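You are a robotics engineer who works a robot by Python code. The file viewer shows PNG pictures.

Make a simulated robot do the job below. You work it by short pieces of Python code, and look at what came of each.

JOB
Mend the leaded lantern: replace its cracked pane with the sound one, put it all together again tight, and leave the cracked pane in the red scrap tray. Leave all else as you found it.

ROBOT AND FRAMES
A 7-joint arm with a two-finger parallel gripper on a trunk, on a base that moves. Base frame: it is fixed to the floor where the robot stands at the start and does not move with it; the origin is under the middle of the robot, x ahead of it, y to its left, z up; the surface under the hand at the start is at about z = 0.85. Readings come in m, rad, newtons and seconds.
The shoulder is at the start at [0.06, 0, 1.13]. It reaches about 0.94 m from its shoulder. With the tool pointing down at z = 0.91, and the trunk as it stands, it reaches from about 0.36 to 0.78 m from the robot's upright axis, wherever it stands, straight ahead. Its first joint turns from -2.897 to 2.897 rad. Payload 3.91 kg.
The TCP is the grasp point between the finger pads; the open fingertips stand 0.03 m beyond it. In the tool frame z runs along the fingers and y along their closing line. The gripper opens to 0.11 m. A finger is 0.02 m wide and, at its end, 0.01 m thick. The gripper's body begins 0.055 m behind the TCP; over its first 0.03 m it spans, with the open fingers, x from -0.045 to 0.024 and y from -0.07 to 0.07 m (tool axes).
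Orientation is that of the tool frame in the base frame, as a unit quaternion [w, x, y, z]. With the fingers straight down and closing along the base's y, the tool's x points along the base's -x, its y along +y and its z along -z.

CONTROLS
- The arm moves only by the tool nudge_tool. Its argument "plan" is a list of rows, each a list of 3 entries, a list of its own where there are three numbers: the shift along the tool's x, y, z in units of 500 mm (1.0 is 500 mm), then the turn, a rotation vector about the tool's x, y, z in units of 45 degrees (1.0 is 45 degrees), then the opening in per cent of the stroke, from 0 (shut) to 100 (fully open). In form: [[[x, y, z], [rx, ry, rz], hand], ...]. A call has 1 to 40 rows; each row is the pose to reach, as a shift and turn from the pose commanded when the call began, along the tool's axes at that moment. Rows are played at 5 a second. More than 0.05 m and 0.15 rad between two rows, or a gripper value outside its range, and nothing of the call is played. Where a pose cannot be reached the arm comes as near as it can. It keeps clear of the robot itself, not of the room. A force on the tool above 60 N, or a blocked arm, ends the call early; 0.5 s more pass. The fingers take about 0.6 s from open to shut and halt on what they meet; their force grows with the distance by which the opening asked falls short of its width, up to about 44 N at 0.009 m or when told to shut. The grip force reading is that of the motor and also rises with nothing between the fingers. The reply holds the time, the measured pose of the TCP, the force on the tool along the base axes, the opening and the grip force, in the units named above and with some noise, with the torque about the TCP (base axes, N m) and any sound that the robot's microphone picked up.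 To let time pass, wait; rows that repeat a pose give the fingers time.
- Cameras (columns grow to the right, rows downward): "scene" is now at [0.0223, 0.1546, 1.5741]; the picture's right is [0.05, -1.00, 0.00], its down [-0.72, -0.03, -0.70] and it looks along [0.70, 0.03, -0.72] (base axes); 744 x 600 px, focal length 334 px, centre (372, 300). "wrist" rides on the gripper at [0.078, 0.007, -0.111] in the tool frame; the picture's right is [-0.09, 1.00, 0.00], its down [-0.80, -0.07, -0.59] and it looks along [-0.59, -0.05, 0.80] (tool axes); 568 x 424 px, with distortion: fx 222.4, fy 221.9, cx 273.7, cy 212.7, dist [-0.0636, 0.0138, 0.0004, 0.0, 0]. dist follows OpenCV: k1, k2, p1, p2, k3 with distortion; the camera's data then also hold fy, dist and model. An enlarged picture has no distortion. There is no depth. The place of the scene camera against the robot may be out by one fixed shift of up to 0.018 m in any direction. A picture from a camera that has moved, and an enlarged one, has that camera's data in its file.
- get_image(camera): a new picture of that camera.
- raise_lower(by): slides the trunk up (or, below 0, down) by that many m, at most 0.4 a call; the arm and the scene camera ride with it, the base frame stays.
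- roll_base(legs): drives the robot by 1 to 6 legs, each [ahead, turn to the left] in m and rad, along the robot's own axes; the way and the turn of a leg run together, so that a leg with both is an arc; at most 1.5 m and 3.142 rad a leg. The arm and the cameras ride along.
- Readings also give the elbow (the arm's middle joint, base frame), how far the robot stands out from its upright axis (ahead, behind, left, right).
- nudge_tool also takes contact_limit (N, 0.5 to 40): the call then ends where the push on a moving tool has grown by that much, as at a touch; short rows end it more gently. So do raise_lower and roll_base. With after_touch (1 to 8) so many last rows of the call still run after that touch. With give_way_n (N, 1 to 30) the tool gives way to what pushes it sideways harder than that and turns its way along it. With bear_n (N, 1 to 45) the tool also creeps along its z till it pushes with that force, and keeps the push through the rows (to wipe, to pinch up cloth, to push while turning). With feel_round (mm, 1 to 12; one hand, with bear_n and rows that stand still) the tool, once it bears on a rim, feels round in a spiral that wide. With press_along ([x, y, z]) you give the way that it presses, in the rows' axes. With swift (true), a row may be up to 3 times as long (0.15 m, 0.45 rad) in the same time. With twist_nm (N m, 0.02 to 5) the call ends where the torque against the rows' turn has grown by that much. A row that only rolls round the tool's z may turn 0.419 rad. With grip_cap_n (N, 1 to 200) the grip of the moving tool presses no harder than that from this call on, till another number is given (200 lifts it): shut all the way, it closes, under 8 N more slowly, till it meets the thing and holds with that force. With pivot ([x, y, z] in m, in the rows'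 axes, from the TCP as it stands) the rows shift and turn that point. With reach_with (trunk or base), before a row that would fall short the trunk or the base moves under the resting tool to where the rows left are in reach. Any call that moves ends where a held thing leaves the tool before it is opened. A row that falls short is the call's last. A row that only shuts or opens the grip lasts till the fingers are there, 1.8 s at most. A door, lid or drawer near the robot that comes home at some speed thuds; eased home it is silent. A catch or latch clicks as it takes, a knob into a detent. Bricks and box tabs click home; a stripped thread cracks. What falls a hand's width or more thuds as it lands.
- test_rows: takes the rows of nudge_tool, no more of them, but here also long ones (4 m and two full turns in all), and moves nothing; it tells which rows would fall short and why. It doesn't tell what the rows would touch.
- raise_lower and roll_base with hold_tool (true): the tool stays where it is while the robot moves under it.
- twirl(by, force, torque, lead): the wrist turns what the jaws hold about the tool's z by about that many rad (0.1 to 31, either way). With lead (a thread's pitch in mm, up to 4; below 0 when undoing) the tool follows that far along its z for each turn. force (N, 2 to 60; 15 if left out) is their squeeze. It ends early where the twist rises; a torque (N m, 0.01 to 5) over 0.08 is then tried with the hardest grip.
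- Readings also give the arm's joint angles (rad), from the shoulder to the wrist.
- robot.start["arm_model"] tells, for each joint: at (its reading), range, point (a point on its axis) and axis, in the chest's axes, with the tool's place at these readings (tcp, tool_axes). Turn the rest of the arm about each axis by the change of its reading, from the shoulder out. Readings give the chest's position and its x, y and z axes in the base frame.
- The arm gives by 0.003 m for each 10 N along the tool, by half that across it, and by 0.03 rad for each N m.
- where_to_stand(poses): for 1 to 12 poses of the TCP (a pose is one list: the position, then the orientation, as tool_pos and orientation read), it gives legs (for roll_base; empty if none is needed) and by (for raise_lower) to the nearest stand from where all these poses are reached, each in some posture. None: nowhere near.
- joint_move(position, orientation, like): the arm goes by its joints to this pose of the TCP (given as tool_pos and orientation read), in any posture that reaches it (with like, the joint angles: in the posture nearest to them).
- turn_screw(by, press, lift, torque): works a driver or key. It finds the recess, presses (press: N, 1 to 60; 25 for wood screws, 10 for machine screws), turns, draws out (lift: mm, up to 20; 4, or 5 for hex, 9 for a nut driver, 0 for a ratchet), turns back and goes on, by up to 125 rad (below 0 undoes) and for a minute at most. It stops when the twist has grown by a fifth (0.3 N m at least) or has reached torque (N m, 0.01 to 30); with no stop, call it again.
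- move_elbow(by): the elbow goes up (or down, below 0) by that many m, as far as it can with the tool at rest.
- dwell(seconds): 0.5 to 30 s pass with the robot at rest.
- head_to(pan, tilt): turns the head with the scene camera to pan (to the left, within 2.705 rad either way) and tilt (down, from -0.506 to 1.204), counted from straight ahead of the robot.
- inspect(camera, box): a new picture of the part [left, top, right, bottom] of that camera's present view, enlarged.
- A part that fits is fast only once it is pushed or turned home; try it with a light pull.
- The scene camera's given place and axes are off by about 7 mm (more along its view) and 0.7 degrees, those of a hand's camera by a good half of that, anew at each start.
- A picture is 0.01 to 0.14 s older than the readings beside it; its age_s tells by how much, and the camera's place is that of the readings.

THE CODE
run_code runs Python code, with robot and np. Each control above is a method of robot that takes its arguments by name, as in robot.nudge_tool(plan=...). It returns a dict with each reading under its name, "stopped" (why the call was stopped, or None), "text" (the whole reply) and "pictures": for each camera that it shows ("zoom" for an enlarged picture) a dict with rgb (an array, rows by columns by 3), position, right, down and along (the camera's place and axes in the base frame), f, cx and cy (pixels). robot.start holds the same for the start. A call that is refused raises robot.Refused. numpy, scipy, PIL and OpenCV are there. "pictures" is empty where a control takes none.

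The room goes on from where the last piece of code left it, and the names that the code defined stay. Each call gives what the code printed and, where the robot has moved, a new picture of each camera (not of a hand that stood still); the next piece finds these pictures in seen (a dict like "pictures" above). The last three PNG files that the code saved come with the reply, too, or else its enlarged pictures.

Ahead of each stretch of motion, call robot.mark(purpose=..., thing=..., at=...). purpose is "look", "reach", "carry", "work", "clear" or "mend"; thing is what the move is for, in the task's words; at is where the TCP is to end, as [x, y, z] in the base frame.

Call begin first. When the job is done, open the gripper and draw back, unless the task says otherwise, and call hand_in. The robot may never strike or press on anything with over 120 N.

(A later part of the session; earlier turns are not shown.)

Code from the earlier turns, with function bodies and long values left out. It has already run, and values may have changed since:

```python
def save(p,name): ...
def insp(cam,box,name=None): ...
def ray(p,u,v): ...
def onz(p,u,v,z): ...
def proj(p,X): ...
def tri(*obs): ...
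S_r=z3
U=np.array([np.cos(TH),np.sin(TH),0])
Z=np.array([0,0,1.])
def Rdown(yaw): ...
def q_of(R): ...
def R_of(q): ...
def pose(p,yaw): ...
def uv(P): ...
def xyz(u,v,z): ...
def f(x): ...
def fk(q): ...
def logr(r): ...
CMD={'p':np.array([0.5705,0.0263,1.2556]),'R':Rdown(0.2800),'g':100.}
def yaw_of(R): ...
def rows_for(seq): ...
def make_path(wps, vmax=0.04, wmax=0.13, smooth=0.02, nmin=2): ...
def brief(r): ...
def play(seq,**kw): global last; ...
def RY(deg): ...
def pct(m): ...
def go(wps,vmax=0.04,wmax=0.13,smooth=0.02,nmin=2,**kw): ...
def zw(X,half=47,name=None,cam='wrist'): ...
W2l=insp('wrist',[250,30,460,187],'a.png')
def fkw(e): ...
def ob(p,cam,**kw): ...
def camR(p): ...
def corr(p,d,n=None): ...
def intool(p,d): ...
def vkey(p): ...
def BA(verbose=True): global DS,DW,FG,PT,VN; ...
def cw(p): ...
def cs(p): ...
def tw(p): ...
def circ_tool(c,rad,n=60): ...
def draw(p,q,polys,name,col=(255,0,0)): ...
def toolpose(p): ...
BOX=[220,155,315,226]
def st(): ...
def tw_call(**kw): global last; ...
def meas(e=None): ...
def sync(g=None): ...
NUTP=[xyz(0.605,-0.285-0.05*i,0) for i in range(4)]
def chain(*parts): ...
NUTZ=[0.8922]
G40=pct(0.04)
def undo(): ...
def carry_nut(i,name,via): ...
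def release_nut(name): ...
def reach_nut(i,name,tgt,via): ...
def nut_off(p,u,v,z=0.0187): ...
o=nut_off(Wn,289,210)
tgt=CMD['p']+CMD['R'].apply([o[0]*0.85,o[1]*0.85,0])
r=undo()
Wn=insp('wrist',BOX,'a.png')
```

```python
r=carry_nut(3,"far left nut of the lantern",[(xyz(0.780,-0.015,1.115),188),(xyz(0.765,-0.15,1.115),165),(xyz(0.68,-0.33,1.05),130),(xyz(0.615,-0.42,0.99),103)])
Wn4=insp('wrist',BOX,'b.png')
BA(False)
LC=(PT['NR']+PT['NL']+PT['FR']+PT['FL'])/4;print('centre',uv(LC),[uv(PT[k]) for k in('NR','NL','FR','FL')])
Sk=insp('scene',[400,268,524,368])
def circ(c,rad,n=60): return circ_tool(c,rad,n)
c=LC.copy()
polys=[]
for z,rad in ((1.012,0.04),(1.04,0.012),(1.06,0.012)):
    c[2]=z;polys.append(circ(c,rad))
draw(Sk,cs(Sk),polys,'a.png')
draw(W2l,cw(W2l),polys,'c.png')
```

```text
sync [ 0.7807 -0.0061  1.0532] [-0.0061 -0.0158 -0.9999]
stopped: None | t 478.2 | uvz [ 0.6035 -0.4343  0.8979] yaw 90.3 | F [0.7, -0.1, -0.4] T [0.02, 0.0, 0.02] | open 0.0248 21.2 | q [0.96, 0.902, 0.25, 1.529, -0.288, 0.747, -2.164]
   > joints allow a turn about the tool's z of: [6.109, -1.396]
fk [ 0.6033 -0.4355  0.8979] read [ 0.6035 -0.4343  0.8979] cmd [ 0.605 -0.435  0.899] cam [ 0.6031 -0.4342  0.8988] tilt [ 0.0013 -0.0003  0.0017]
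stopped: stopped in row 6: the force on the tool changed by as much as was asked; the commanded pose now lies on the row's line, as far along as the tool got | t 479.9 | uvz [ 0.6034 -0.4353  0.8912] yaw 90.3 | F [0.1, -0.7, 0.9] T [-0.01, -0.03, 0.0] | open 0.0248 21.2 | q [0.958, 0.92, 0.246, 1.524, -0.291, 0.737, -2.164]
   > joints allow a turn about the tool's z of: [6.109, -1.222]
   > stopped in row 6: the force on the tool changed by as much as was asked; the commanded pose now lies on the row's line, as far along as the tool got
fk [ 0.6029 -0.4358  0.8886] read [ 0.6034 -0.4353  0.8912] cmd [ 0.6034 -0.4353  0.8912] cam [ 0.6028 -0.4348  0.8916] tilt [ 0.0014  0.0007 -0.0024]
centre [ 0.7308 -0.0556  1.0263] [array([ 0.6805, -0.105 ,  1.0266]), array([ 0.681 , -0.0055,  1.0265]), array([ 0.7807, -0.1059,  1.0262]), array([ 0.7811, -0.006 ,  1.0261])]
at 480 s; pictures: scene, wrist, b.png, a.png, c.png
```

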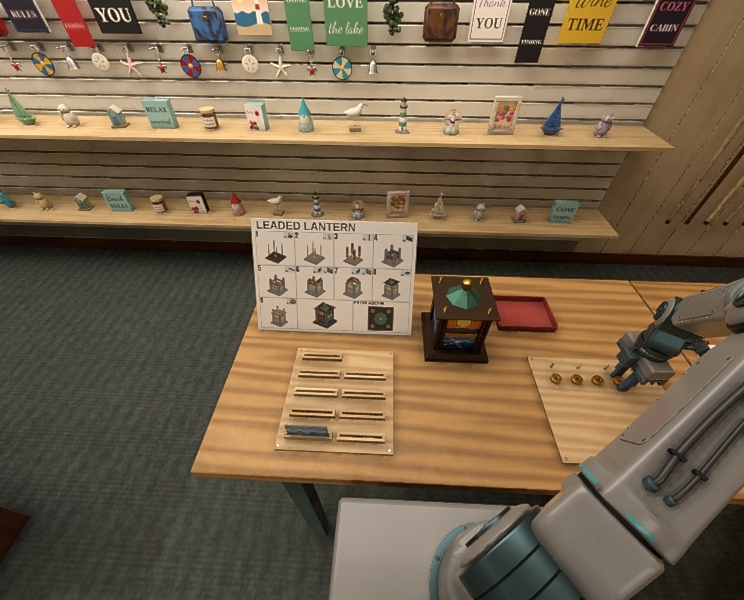

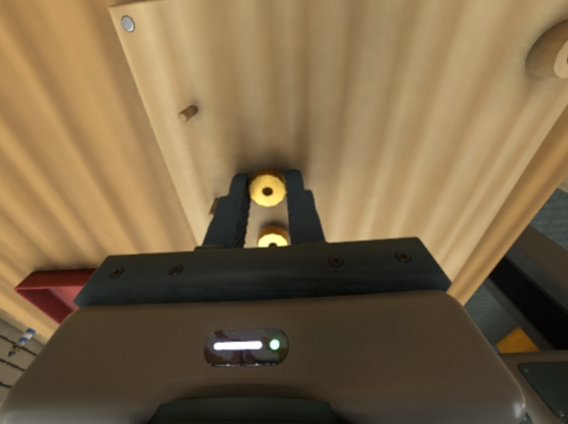

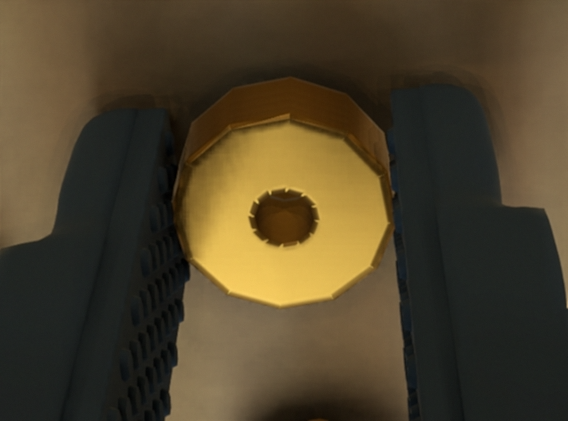

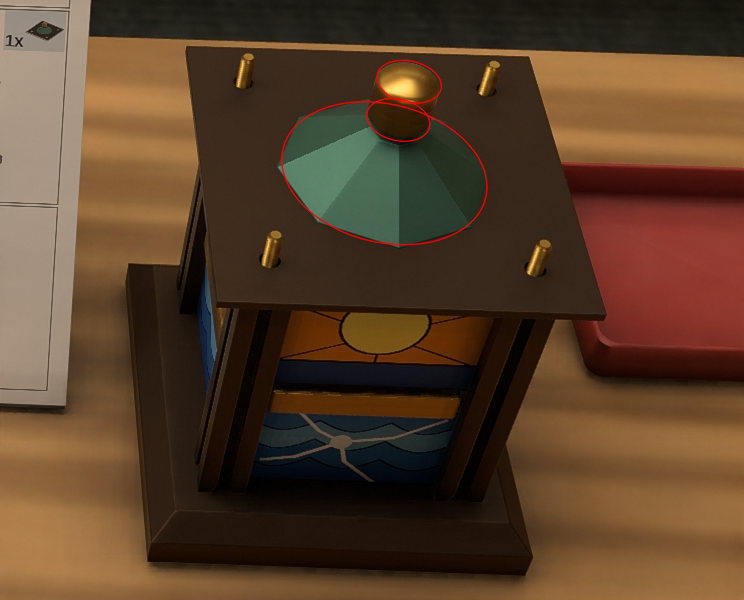

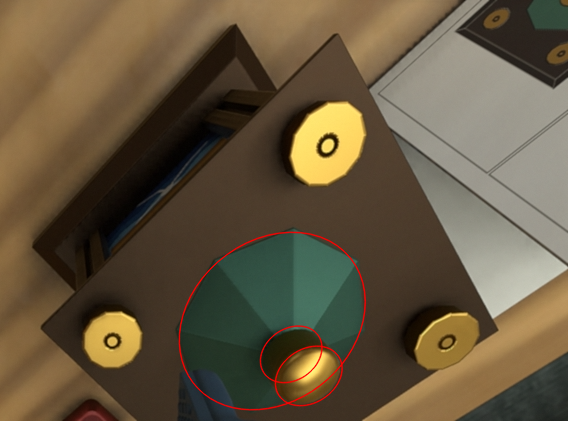

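```python
release_nut("far left nut of the lantern")
YL=89.67
KN=xyz(0.7310,-0.0556,1.0700)
robot.mark(purpose="reach",thing="roof of the lantern",at=list(KN))
r=play(chain(('path',[(NUTP[3]+0.94*Z,RY(90),G40),(xyz(0.66,-0.30,1.07),RY(90),G40),(xyz(0.725,-0.11,1.135),RY(YL),G40),(KN+0.05*Z,RY(YL),G40),(KN+0.025*Z,RY(YL),G40),(KN,RY(YL),G40)],dict(smooth=0.012))));st()
Wk=insp('wrist',[200,140,340,245])
draw(Wk,tw(Wk),[circ_tool([0,0,0.012],0.0125),circ_tool([0,0,0.030],0.0125)],'a.png')
Wk2=insp('wrist',[120,0,440,240],'b.png')
Sk=insp('scene',[400,268,524,368],'c.png')
```

```text
stopped: None | t 481.0 | uvz [ 0.6028 -0.4354  0.8936] yaw 90.3 | F [0.5, 0.1, -0.5] T [-0.04, 0.01, 0.0] | open 0.0397 0.1 | q [0.958, 0.913, 0.25, 1.525, -0.291, 0.742, -2.164]
   > joints allow a turn about the tool's z of: [6.109, -1.222]
stopped: None | t 484.5 | uvz [ 0.7311 -0.0545  1.069 ] yaw 89.6 | F [0.3, 1.0, 0.4] T [0.02, 0.06, -0.01] | open 0.0397 0.0 | q [0.344, 0.55, 0.391, 1.646, -0.241, 0.993, -1.44]
   > joints allow a turn about the tool's z of: [5.411, -2.094]
fk [ 0.7302 -0.0557  1.0685] read [ 0.7311 -0.0545  1.069 ] cmd [ 0.731  -0.0556  1.07  ] cam [ 0.7303 -0.0541  1.0719] tilt [-0.0007 -0.0004 -0.0002]
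at 485 s; pictures: scene, wrist, a.png, b.png, c.png
```

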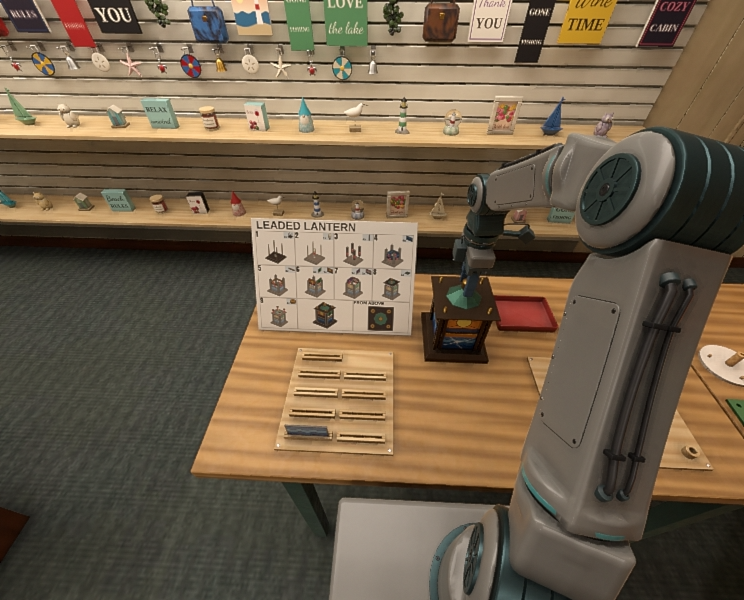

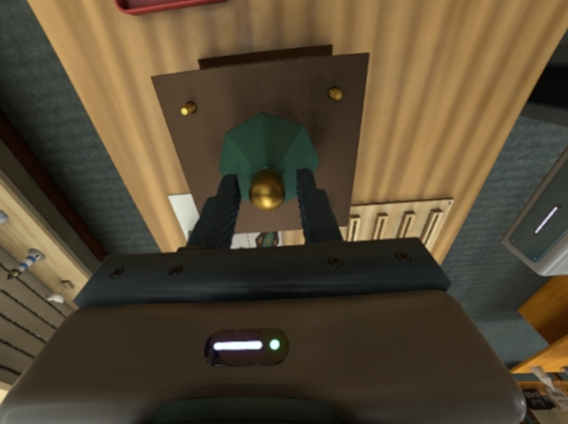

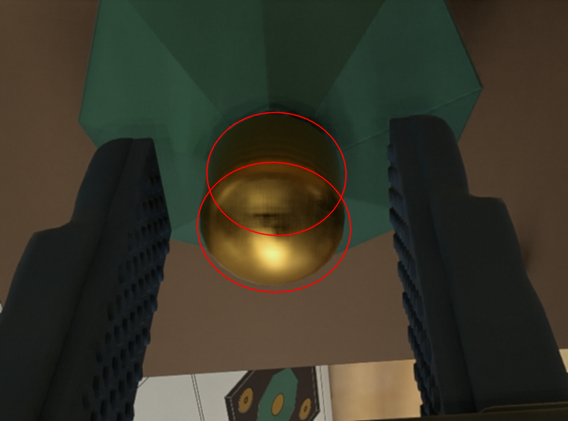

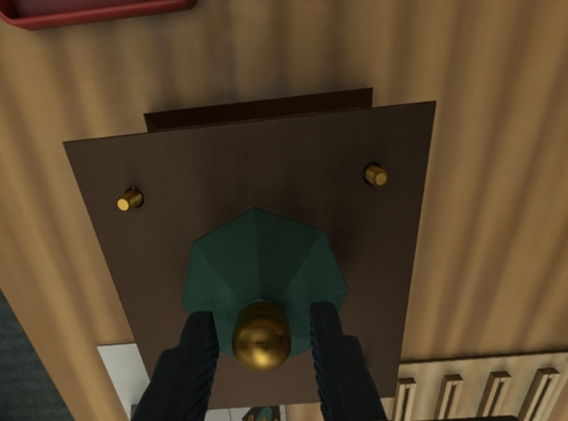

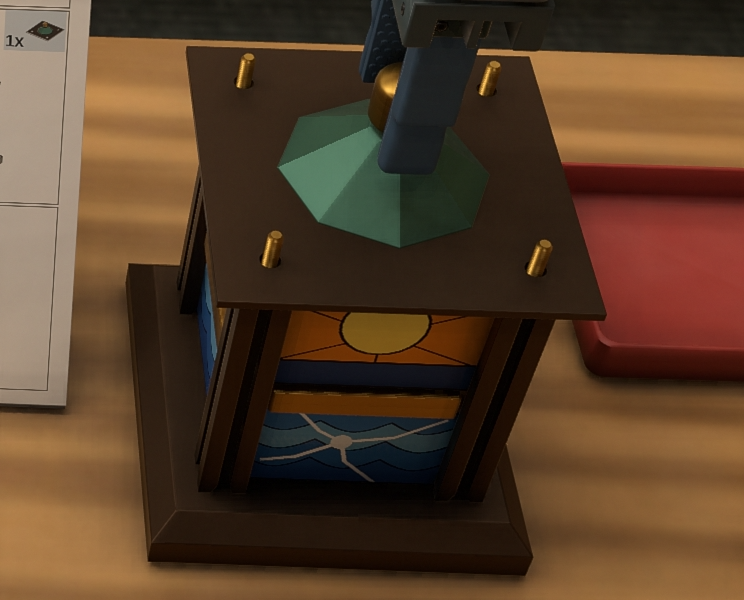

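```python
robot.mark(purpose="carry",thing="roof of the lantern",at=list(xyz(0.495,-0.335,0.92)))
GK=pct(0.012)
r=play([(KN,RY(YL),GK)]);st()
Wroof0=insp('wrist',[140,40,380,219],'a.png');ROOF0=meas();Sroof0=insp('scene',[400,268,524,368])
r=play([(KN+dz*Z,RY(YL),GK) for dz in (0.003,0.007,0.012,0.017,0.022,0.026)],contact_limit=10);st()
Wroof1=insp('wrist',[140,40,380,219],'b.png');Sroof1=insp('scene',[400,258,524,358],'c.png')
```

```text
stopped: None | t 485.1 | uvz [ 0.7307 -0.0554  1.0695] yaw 89.6 | F [0.6, -0.1, 0.6] T [0.01, -0.04, -0.01] | open 0.0227 44.3 | q [0.344, 0.55, 0.391, 1.644, -0.241, 0.995, -1.44]
   > mean force: [-0.31, 0.2, -0.18]
   > joints allow a turn about the tool's z of: [5.411, -2.094]
fk [ 0.7306 -0.0558  1.0692] read [ 0.7307 -0.0554  1.0695] cmd [ 0.731  -0.0556  1.07  ] cam [ 0.7313 -0.0554  1.071 ] tilt [-0.0008 -0.0005 -0.0006]
stopped: None | t 486.7 | uvz [ 0.7319 -0.0547  1.0968] yaw 89.7 | F [-0.7, 0.2, -3.2] T [0.03, 0.01, 0.03] | open 0.0227 43.9 | q [0.349, 0.522, 0.4, 1.609, -0.227, 1.054, -1.452]
   > joints allow a turn about the tool's z of: [5.411, -2.094]
fk [ 0.7321 -0.0558  1.0951] read [ 0.7319 -0.0547  1.0968] cmd [ 0.731  -0.0556  1.096 ] cam [ 0.7322 -0.0559  1.097 ] tilt [-0.0008 -0.0028 -0.    ]
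at 487 s; pictures: scene, wrist, a.png, b.png, c.png
```

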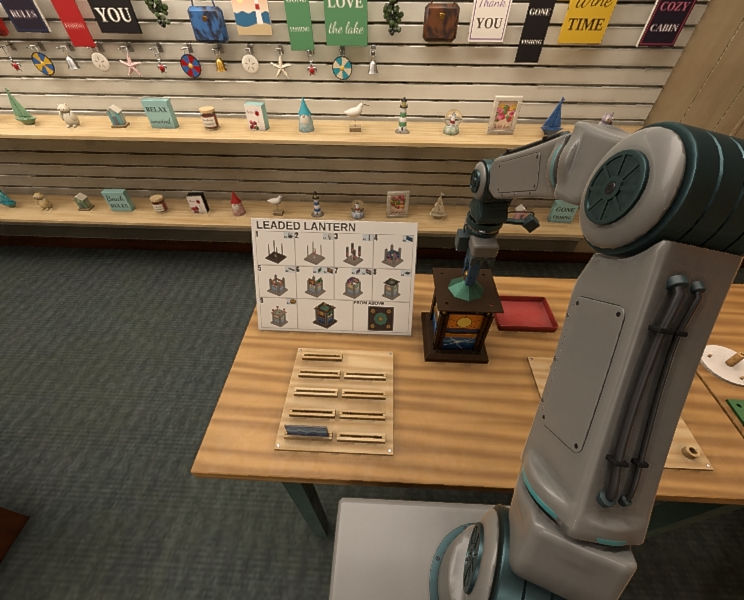

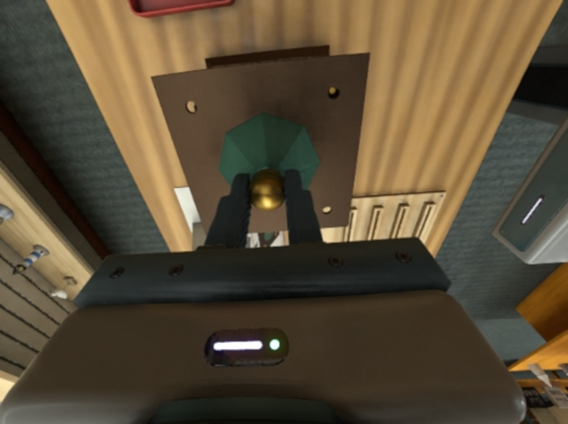

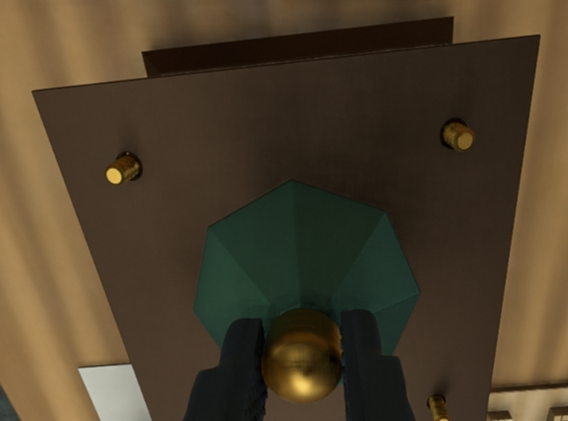

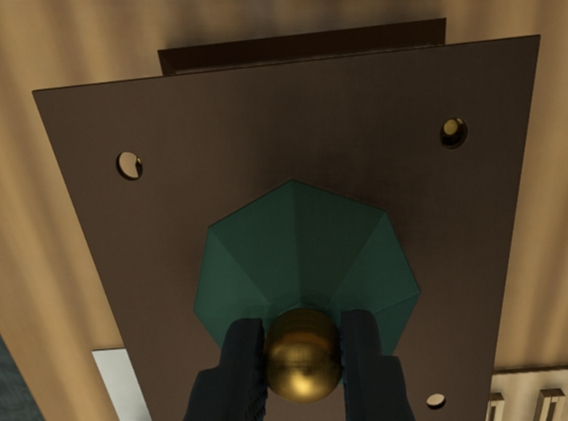

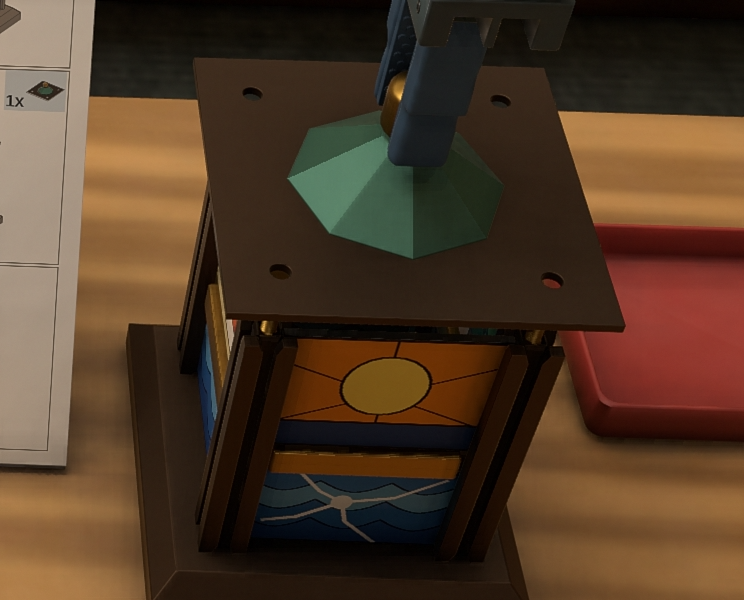

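```python
RP=xyz(0.500,-0.335,0)
r=play(chain(('path',[(KN+0.045*Z,RY(YL),GK),(xyz(0.59,-0.225,1.10),RY(YL),GK),(xyz(0.505,-0.33,0.99),RY(YL),GK),(RP+0.955*Z,RY(YL),GK),(RP+0.930*Z,RY(YL),GK)],dict(vmax=0.035))));st()
r=play([(RP+z*Z,RY(YL),GK) for z in (0.926,0.923,0.9205,0.9185,0.9165,0.9145,0.9125)],contact_limit=4);st()
ROOFZ=meas()[0][2]
Wroof2=insp('wrist',[140,40,380,219],'b.png');Sopen=insp('scene',[400,268,524,368],'c.png')
```

```text
stopped: None | t 490.0 | uvz [ 0.4986 -0.3343  0.9298] yaw 89.7 | F [0.5, -0.2, -4.5] T [0.01, 0.02, 0.01] | open 0.0227 44.0 | q [0.965, 0.581, 0.192, 2.087, -0.225, 0.49, -2.171]
   > joints allow a turn about the tool's z of: [6.283, -1.571]
fk [ 0.4984 -0.3353  0.9294] read [ 0.4986 -0.3343  0.9298] cmd [ 0.5   -0.335  0.93 ] cam [ 0.498  -0.3335  0.9299] tilt [-0.0013 -0.0018 -0.0015]
stopped: stopped in row 5: the force on the tool changed by as much as was asked; the commanded pose now lies on the row's line, as far along as the tool got | t 491.6 | uvz [ 0.4987 -0.3352  0.9209] yaw 89.7 | F [-0.1, -0.4, -1.4] T [-0.06, 0.06, -0.02] | open 0.0227 44.2 | q [0.96, 0.606, 0.185, 2.082, -0.234, 0.471, -2.164]
   > joints allow a turn about the tool's z of: [6.283, -1.571]
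   > stopped in row 5: the force on the tool changed by as much as was asked; the commanded pose now lies on the row's line, as far along as the tool got
fk [ 0.4987 -0.3365  0.9194] read [ 0.4987 -0.3352  0.9209] cmd [ 0.4987 -0.3352  0.9209] cam [ 0.4988 -0.3349  0.9209] tilt [ 0.0002  0.0005 -0.0025]
at 492 s; pictures: scene, wrist, b.png, c.png
```

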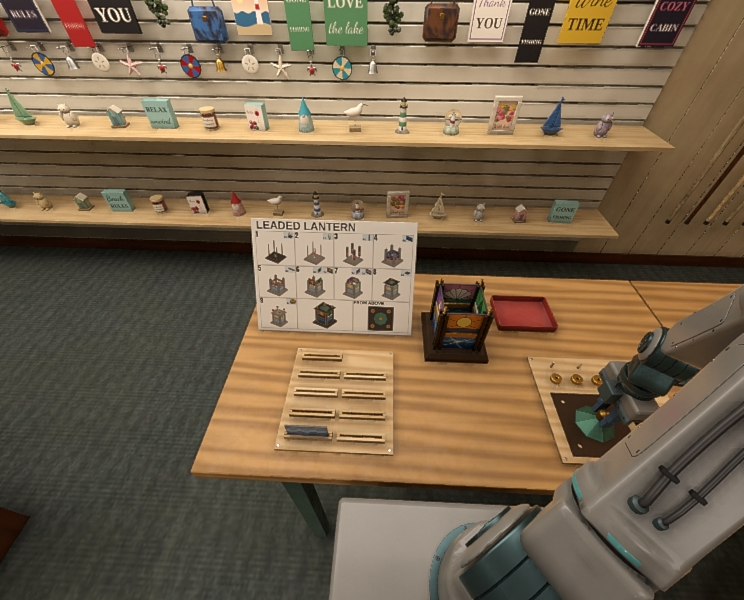

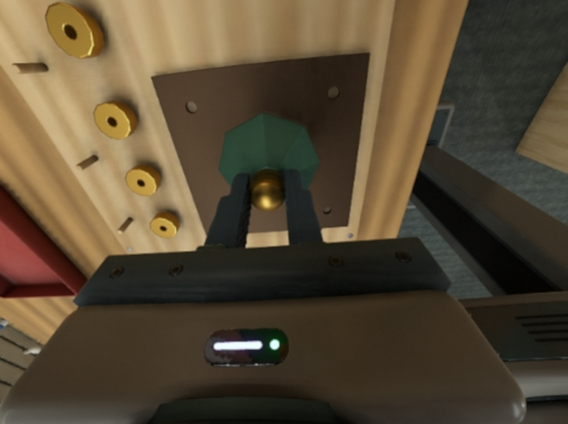

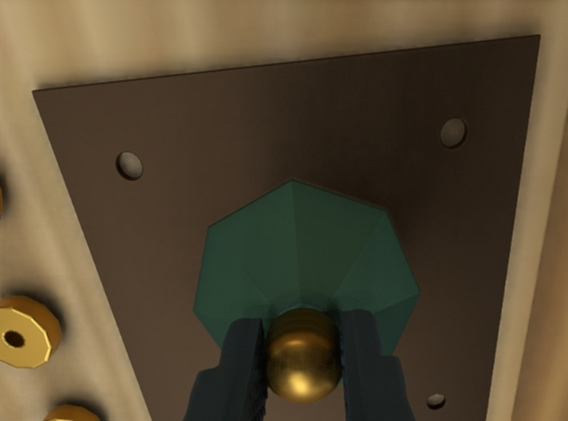

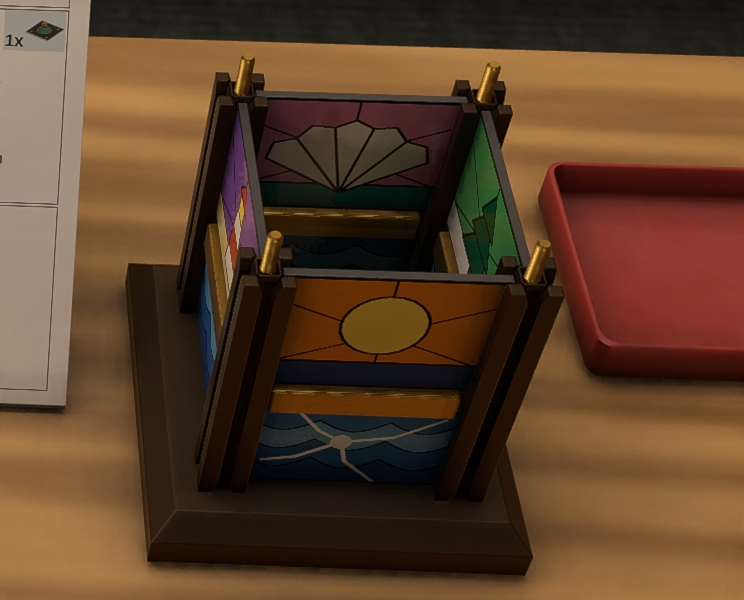

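```python
def onu(p,px,py,u):
    o,d=ray(p,px,py);return o+d*(u-o@U)/(d@U)
q=cs(Sopen)
print('check rods',proj(q,PT['NL']),proj(q,PT['NR']))
for n,px,u in [('top front',(400,280),0.6788),('top back',(400,272),0.6828),('topL',(283,268),0.6828),('topR',(512,277),0.6828),('upper bottom',(365,388),0.6788),('came top',(365,394),0.6768),('came bot',(365,416),0.6768),('came L',(273,400),0.6768),('came R',(458,408),0.6768),('low bot',(350,480),0.6788),('post in L',(296,292),0.673),('post in R',(503,298),0.673),('post bot',(246,491),0.673)]:
    print(n,uv(onu(q,*px,u)))
Srack=insp('scene',[272,342,404,458],'a.png')
Sp=insp('scene',[275,395,399,495],'b.png')
Sc=insp('scene',[430,305,492,355],'c.png')
```

```text
check rods [277.0166 232.9606] [544.8961 241.9863]
top front [ 0.6788 -0.0554  1.0049]
top back [ 0.6828 -0.056   1.0051]
topL [ 0.6828 -0.0115  1.0053]
topR [ 0.6828 -0.0987  1.0042]
upper bottom [ 0.6788 -0.0548  0.9393]
came top [ 0.6768 -0.0548  0.938 ]
came bot [ 0.6768 -0.0575  0.9237]
came L [ 0.6768 -0.0187  0.9322]
came R [ 0.6768 -0.0937  0.9309]
low bot [ 0.6788 -0.0604  0.8771]
post in L [ 0.673  -0.0157  1.0027]
post in R [ 0.673  -0.0937  1.003 ]
post bot [ 0.673  -0.016   0.8747]
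at 492 s; pictures: a.png, b.png, c.png
```

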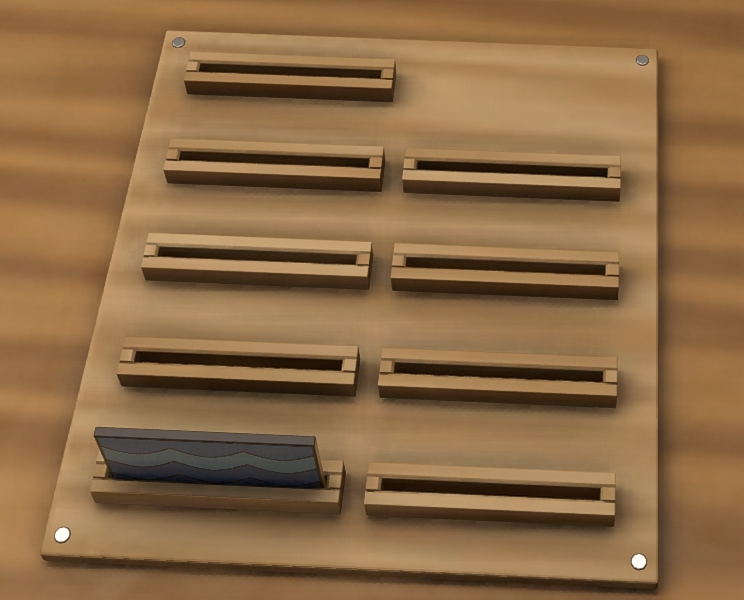

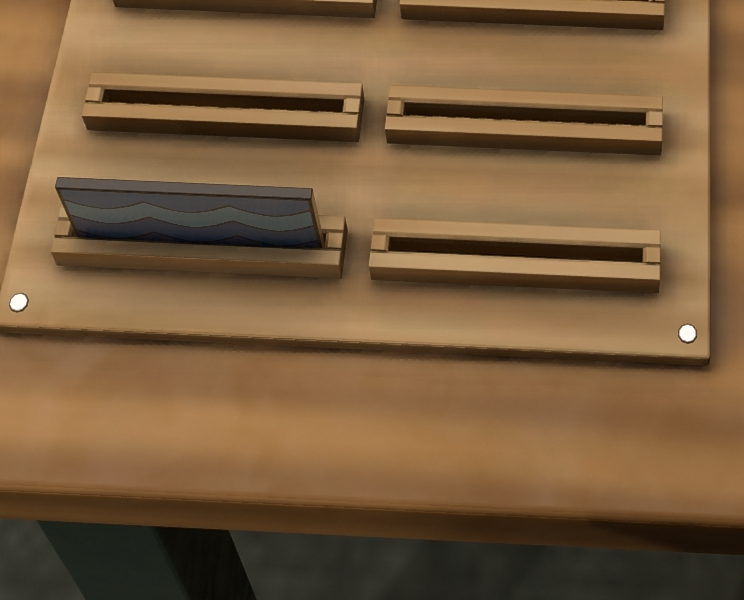

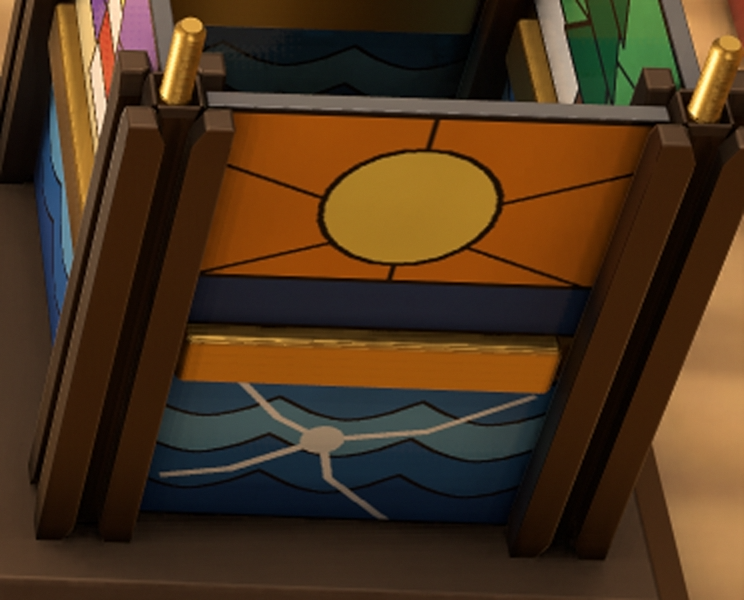

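```python
CMD['p']=RP+ROOFZ*Z;CMD['R']=RY(YL)
release_nut("roof of the lantern")
G22=pct(0.022)
FC=(PT['NR']+PT['NL'])/2;print(uv(FC))
SUN=xyz(0.6810,-0.0553,1.0200)
robot.mark(purpose="reach",thing="upper front pane (sun)",at=list(SUN))
r=play(chain(('path',[(RP+0.975*Z,RY(YL),G40),(xyz(0.57,-0.23,1.07),RY(YL),pct(0.03)),(xyz(0.67,-0.075,1.095),RY(YL),G22),(SUN+0.045*Z,RY(YL),G22),(SUN+0.025*Z,RY(YL),G22),(SUN,RY(YL),G22)],dict(smooth=0.012))));st()
Ws0=insp('wrist',[180,60,360,260],'a.png')
Ws0b=insp('wrist',[215,60,310,131],'b.png')
Ss0=insp('scene',[400,268,524,368],'c.png')
```

```text
stopped: None | t 492.6 | uvz [ 0.498  -0.3353  0.9245] yaw 89.7 | F [-0.5, 0.4, -0.7] T [-0.01, -0.03, 0.0] | open 0.0397 0.0 | q [0.963, 0.597, 0.19, 2.082, -0.23, 0.482, -2.168]
   > joints allow a turn about the tool's z of: [6.283, -1.571]
[ 0.6808 -0.0553  1.0266]
stopped: None | t 495.8 | uvz [ 0.6799 -0.0536  1.0202] yaw 89.5 | F [-0.6, -0.1, 0.4] T [0.0, 0.01, 0.01] | open 0.022 0.1 | q [0.36, 0.513, 0.372, 1.873, -0.246, 0.805, -1.428]
   > joints allow a turn about the tool's z of: [5.585, -2.269]
fk [ 0.6809 -0.0552  1.0198] read [ 0.6799 -0.0536  1.0202] cmd [ 0.681  -0.0553  1.02  ] cam [ 0.6814 -0.0545  1.0206] tilt [0.0018 0.0051 0.0012]
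at 496 s; pictures: scene, wrist, a.png, b.png, c.png
```

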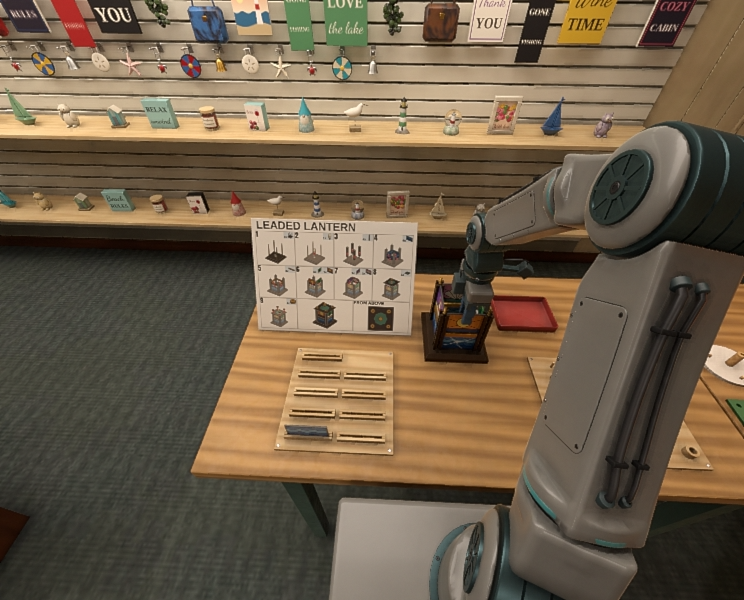

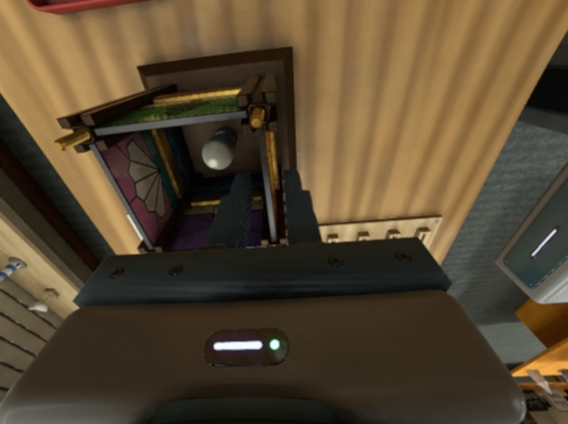

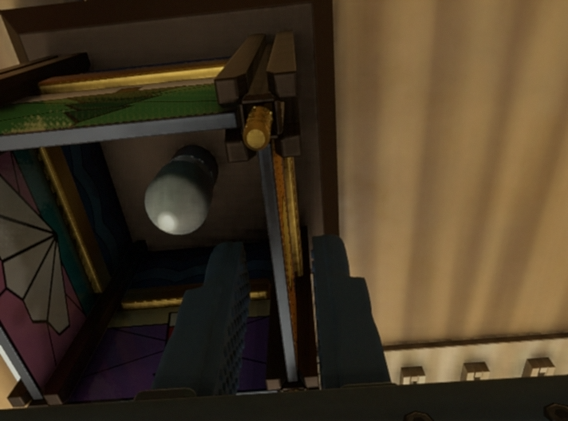

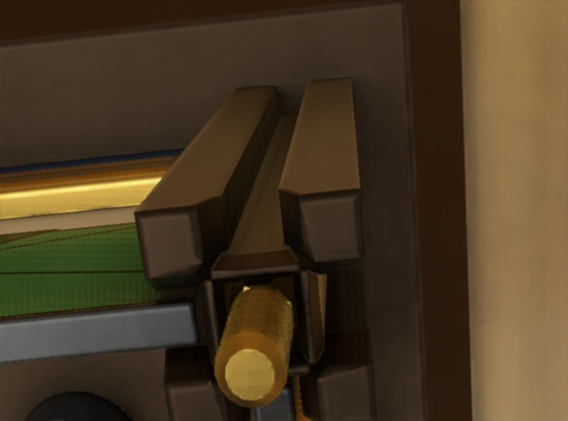

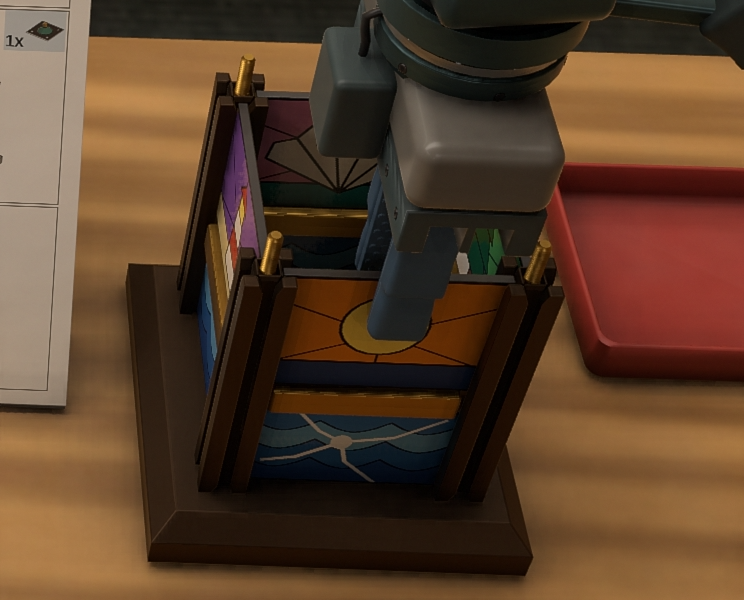

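```python
T=tw(Ws0)
for px in [(265.5,155),(279,270),(292,380)]: print(onz(T,*px,0.014))
T=tw(Ws0b);print('rod',onz(T,250,374,-0.0063))
for n,px in dict(lipA=(199,209),lipB=(299,196),lipA2=(222,200),lipB2=(281,192),lipA_out=(141,213),lipB_out=(358,192),green1=(194,305),green2=(198,343),lip_in=(201,277),lip_in2=(165,352)).items(): print(n,onz(T,*px,0.012))
ob(Srack,'s',KFR=(642,60),KNR=(639,561),KFL=(178,42),KNL=(62,535))
ob(S_r,'s',KNL=(112,558))
ob(Sp,'s',KNR=(687,333),KNL=(18,302))
ob(Ws0b,'w',NR=(250,374))
ob(Sopen,'s',NR=(544,244.5),NL=(275,235),FR=(494,65),FL=(248,58))
BA(False)
for k in ('KFR','KNR','KFL','KNL','NR','NL'): print(k,uv(PT[k]))
q=cs(Srack)
for z in (0.870,0.872):
  for n,pts in dict(R4=[(417,160),(609,168),(608,178),(416,170)],R3=[(406,256),(607,264),(606,276),(405,267)],R1=[(381,477),(602,487),(601,501),(379,491)]).items():
    print(z,n,[uv(onz(q,*p_,z))[:2] for p_ in pts])
print('wall',uv(onu(q,614,527,0.4415)),uv(onu(q,615,513,0.4415)))
```

```text
[0.0419 0.0008 0.014 ]
[0.0067 0.0007 0.014 ]
[-0.0406  0.0005  0.014 ]
rod [ 0.0512  0.0009 -0.0063]
lipA [ 0.0608 -0.0035  0.012 ]
lipB [0.061  0.0053 0.012 ]
lipA2 [ 0.0613 -0.0014  0.012 ]
lipB2 [0.0614 0.0038 0.012 ]
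lipA_out [ 0.0609 -0.0086  0.012 ]
lipB_out [0.0608 0.0104 0.012 ]
green1 [ 0.0531 -0.0052  0.012 ]
green2 [ 0.0499 -0.0054  0.012 ]
lip_in [ 0.0554 -0.0042  0.012 ]
lip_in2 [ 0.0494 -0.0085  0.012 ]
KFR [0.6691 0.1123 0.8573]
KNR [0.4245 0.1134 0.8584]
KFL [0.6693 0.3462 0.8584]
KNL [0.4248 0.3469 0.8599]
NR [ 0.6805 -0.1052  1.0263]
NL [ 0.681  -0.0057  1.0263]
0.87 R4 [array([0.5989, 0.2183]), array([0.5983, 0.1281]), array([0.593 , 0.1285]), array([0.5935, 0.2182])]
0.87 R3 [array([0.5492, 0.2186]), array([0.5489, 0.1283]), array([0.5431, 0.1286]), array([0.5437, 0.2185])]
0.87 R1 [array([0.4494, 0.2192]), array([0.449 , 0.1288]), array([0.4433, 0.1291]), array([0.4437, 0.2194])]
0.872 R4 [array([0.5976, 0.218 ]), array([0.5971, 0.1282]), array([0.5917, 0.1285]), array([0.5923, 0.218 ])]
0.872 R3 [array([0.5481, 0.2184]), array([0.5478, 0.1283]), array([0.542 , 0.1287]), array([0.5426, 0.2183])]
0.872 R1 [array([0.4486, 0.219 ]), array([0.4482, 0.1288]), array([0.4425, 0.1291]), array([0.4429, 0.2192])]
wall [0.4415 0.1231 0.8484] [0.4415 0.1232 0.863 ]
at 496 s; pictures: none, as the robot has not moved
```

```python
SUN=xyz(0.6806,-0.0553,1.0200)
robot.mark(purpose="carry",thing="upper front pane (sun)",at=list(xyz(0.595,0.173,0.945)))
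r=play([(SUN,RY(YL),0)],grip_cap_n=30);st()
PBOX=[200,60,350,260]
Wsun0=insp('wrist',[180,60,360,260],'a.png');SUN0=meas()
Ssun0=insp('scene',[400,268,524,368])
r=play([(SUN+dz*Z,RY(YL),0) for dz in (0.003,0.01,0.02,0.035,0.05,0.065,0.08)],contact_limit=8);st()
Wsun1=insp('wrist',[180,60,360,260],'b.png')
Ssun1=insp('scene',[400,248,524,348],'c.png')
```

```text
stopped: None | t 496.6 | uvz [ 0.68   -0.0534  1.0206] yaw 89.5 | F [0.6, 0.1, 1.2] T [0.01, -0.05, -0.01] | open 0.0029 44.6 | q [0.36, 0.513, 0.372, 1.873, -0.246, 0.806, -1.428]
   > joints allow a turn about the tool's z of: [5.585, -2.269]
fk [ 0.6807 -0.0551  1.0197] read [ 0.68   -0.0534  1.0206] cmd [ 0.6806 -0.0553  1.02  ] cam [ 0.6813 -0.0544  1.0211] tilt [0.0013 0.006  0.0013]
stopped: None | t 500.4 | uvz [ 0.6803 -0.0566  1.0988] yaw 89.7 | F [0.4, 0.4, -0.3] T [0.04, -0.01, 0.03] | open 0.0027 27.0 | q [0.394, 0.398, 0.407, 1.792, -0.182, 0.993, -1.484]
   > joints allow a turn about the tool's z of: [5.585, -2.269]
fk [ 0.681  -0.0572  1.0988] read [ 0.6803 -0.0566  1.0988] cmd [ 0.6806 -0.0553  1.1   ] cam [ 0.6809 -0.0573  1.0999] tilt [0.0007 0.0046 0.0015]
at 500 s; pictures: scene, wrist, a.png, b.png, c.png
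```

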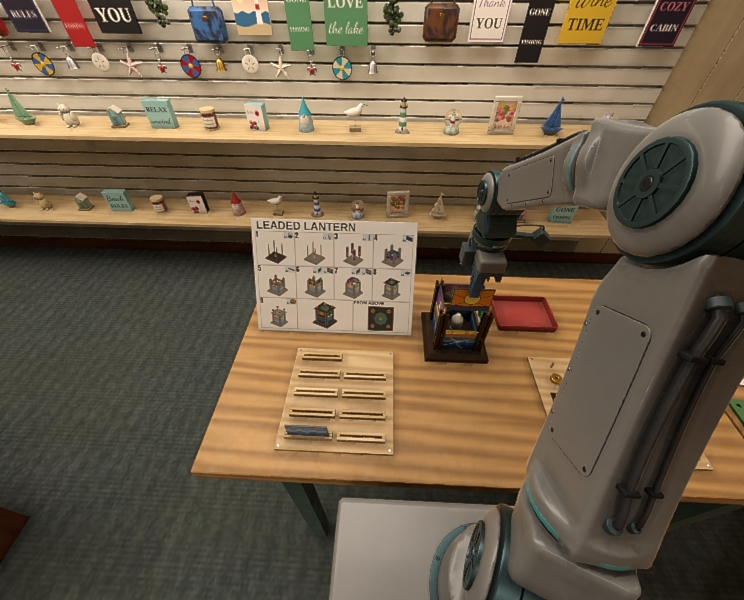

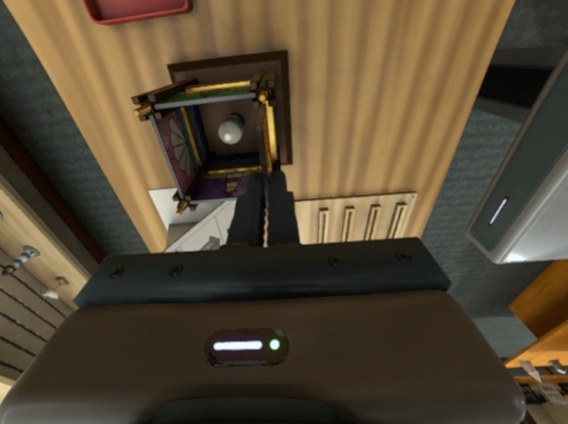

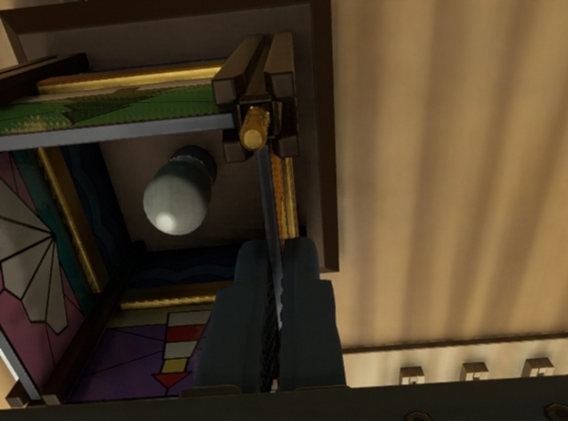

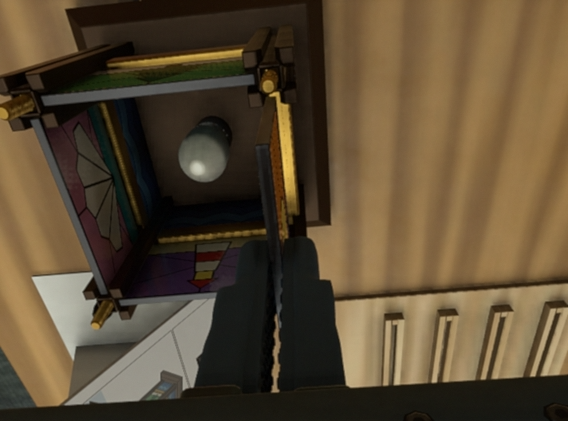

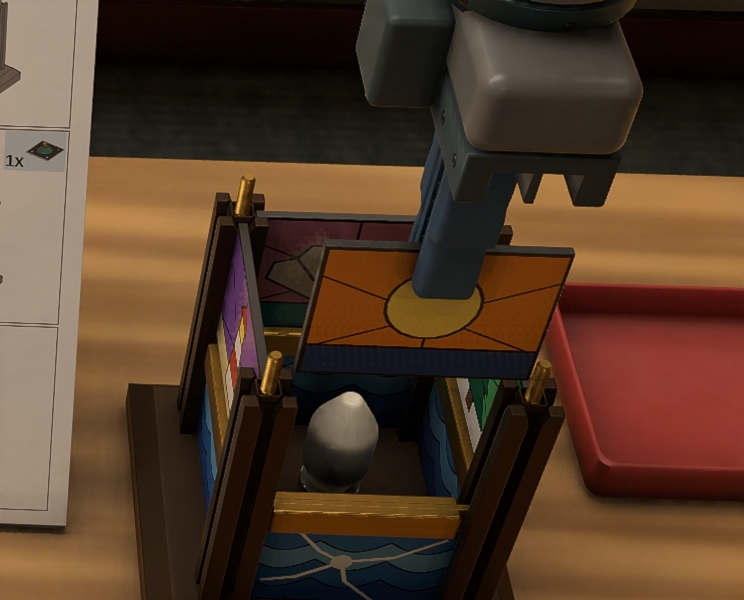

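```python
EB=[222,95,317,166]
Wsun1e=insp('wrist',EB,'a.png')
Ssun1e=insp('scene',[440,280,502,330],'b.png')
q=cs(Ssun1)
for n,px in dict(TL=(329,246),TR=(574,254),BL=(299,371),BR=(531,379)).items(): print(n,uv(onu(q,*px,0.6788)))
print(proj(q,PT['NL']),proj(q,PT['NR']))
```

```text
TL [ 0.6788 -0.0144  1.0849]
TR [ 0.6788 -0.1003  1.0845]
BL [ 0.6788 -0.015   1.0197]
BR [ 0.6788 -0.1017  1.0193]
[276.3568 354.092 ] [544.4578 363.2991]
at 500 s; pictures: a.png, b.png
```

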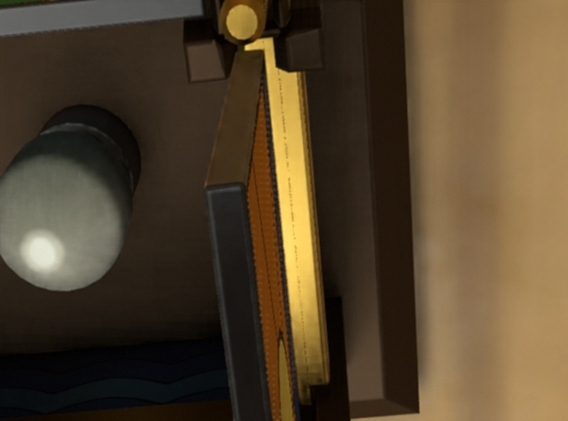

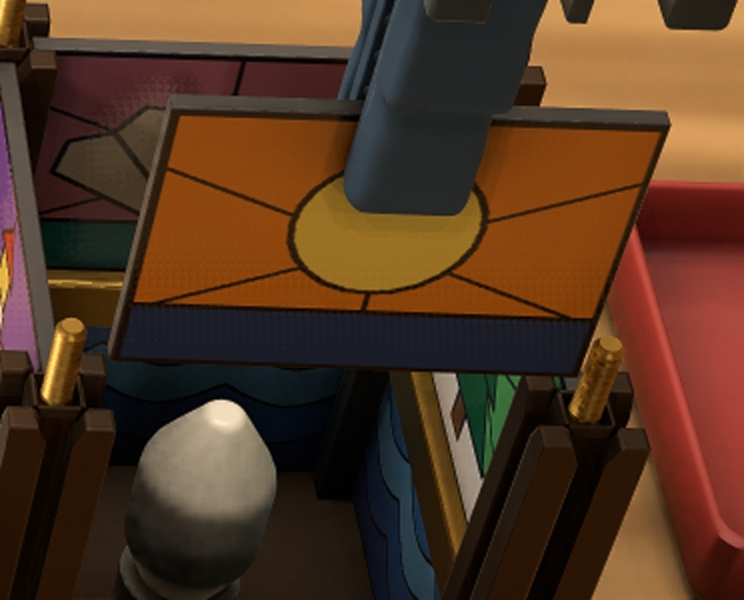

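```python
T=tw(Wsun1e)
for px,z in [((206,185),0.0135),((245,183),0.0135),((236,52),0.079),((262,51),0.079)]: print(onz(T,*px,z))
SL4=xyz(0.5946,0.1738,0)
r=play(chain(('path',[(xyz(0.675,-0.055,1.118),RY(YL),0),(xyz(0.63,0.02,1.125),RY(YL),0),(xyz(0.598,0.15,1.06),RY(YL),0),(SL4+0.995*Z,RY(YL),0),(SL4+0.975*Z,RY(YL),0),(SL4+0.958*Z,RY(YL),0)],dict(smooth=0.012,vmax=0.035))));st()
We=insp('wrist',[222,75,317,146],'a.png')
Se=insp('scene',[325,340,405,405],'b.png')
Wf=insp('wrist',[150,30,400,217],'c.png')
```

```text
[ 0.0449 -0.0014  0.0135]
[0.0447 0.0022 0.0135]
[ 0.0448 -0.0018  0.079 ]
[0.0446 0.0017 0.079 ]
stopped: None | t 503.3 | uvz [0.5939 0.1744 0.9574] yaw 89.7 | F [0.7, 0.7, -0.9] T [0.05, 0.01, -0.04] | open 0.0027 27.2 | q [-0.127, 0.559, 0.407, 2.058, -0.377, 0.597, -0.773]
   > joints allow a turn about the tool's z of: [5.061, -2.793]
fk [0.5929 0.1741 0.9572] read [0.5939 0.1744 0.9574] cmd [0.5946 0.1738 0.958 ] cam [0.5929 0.1739 0.9592] tilt [ 0.0011  0.0031 -0.0004]
at 503 s; pictures: scene, wrist, a.png, b.png, c.png
```

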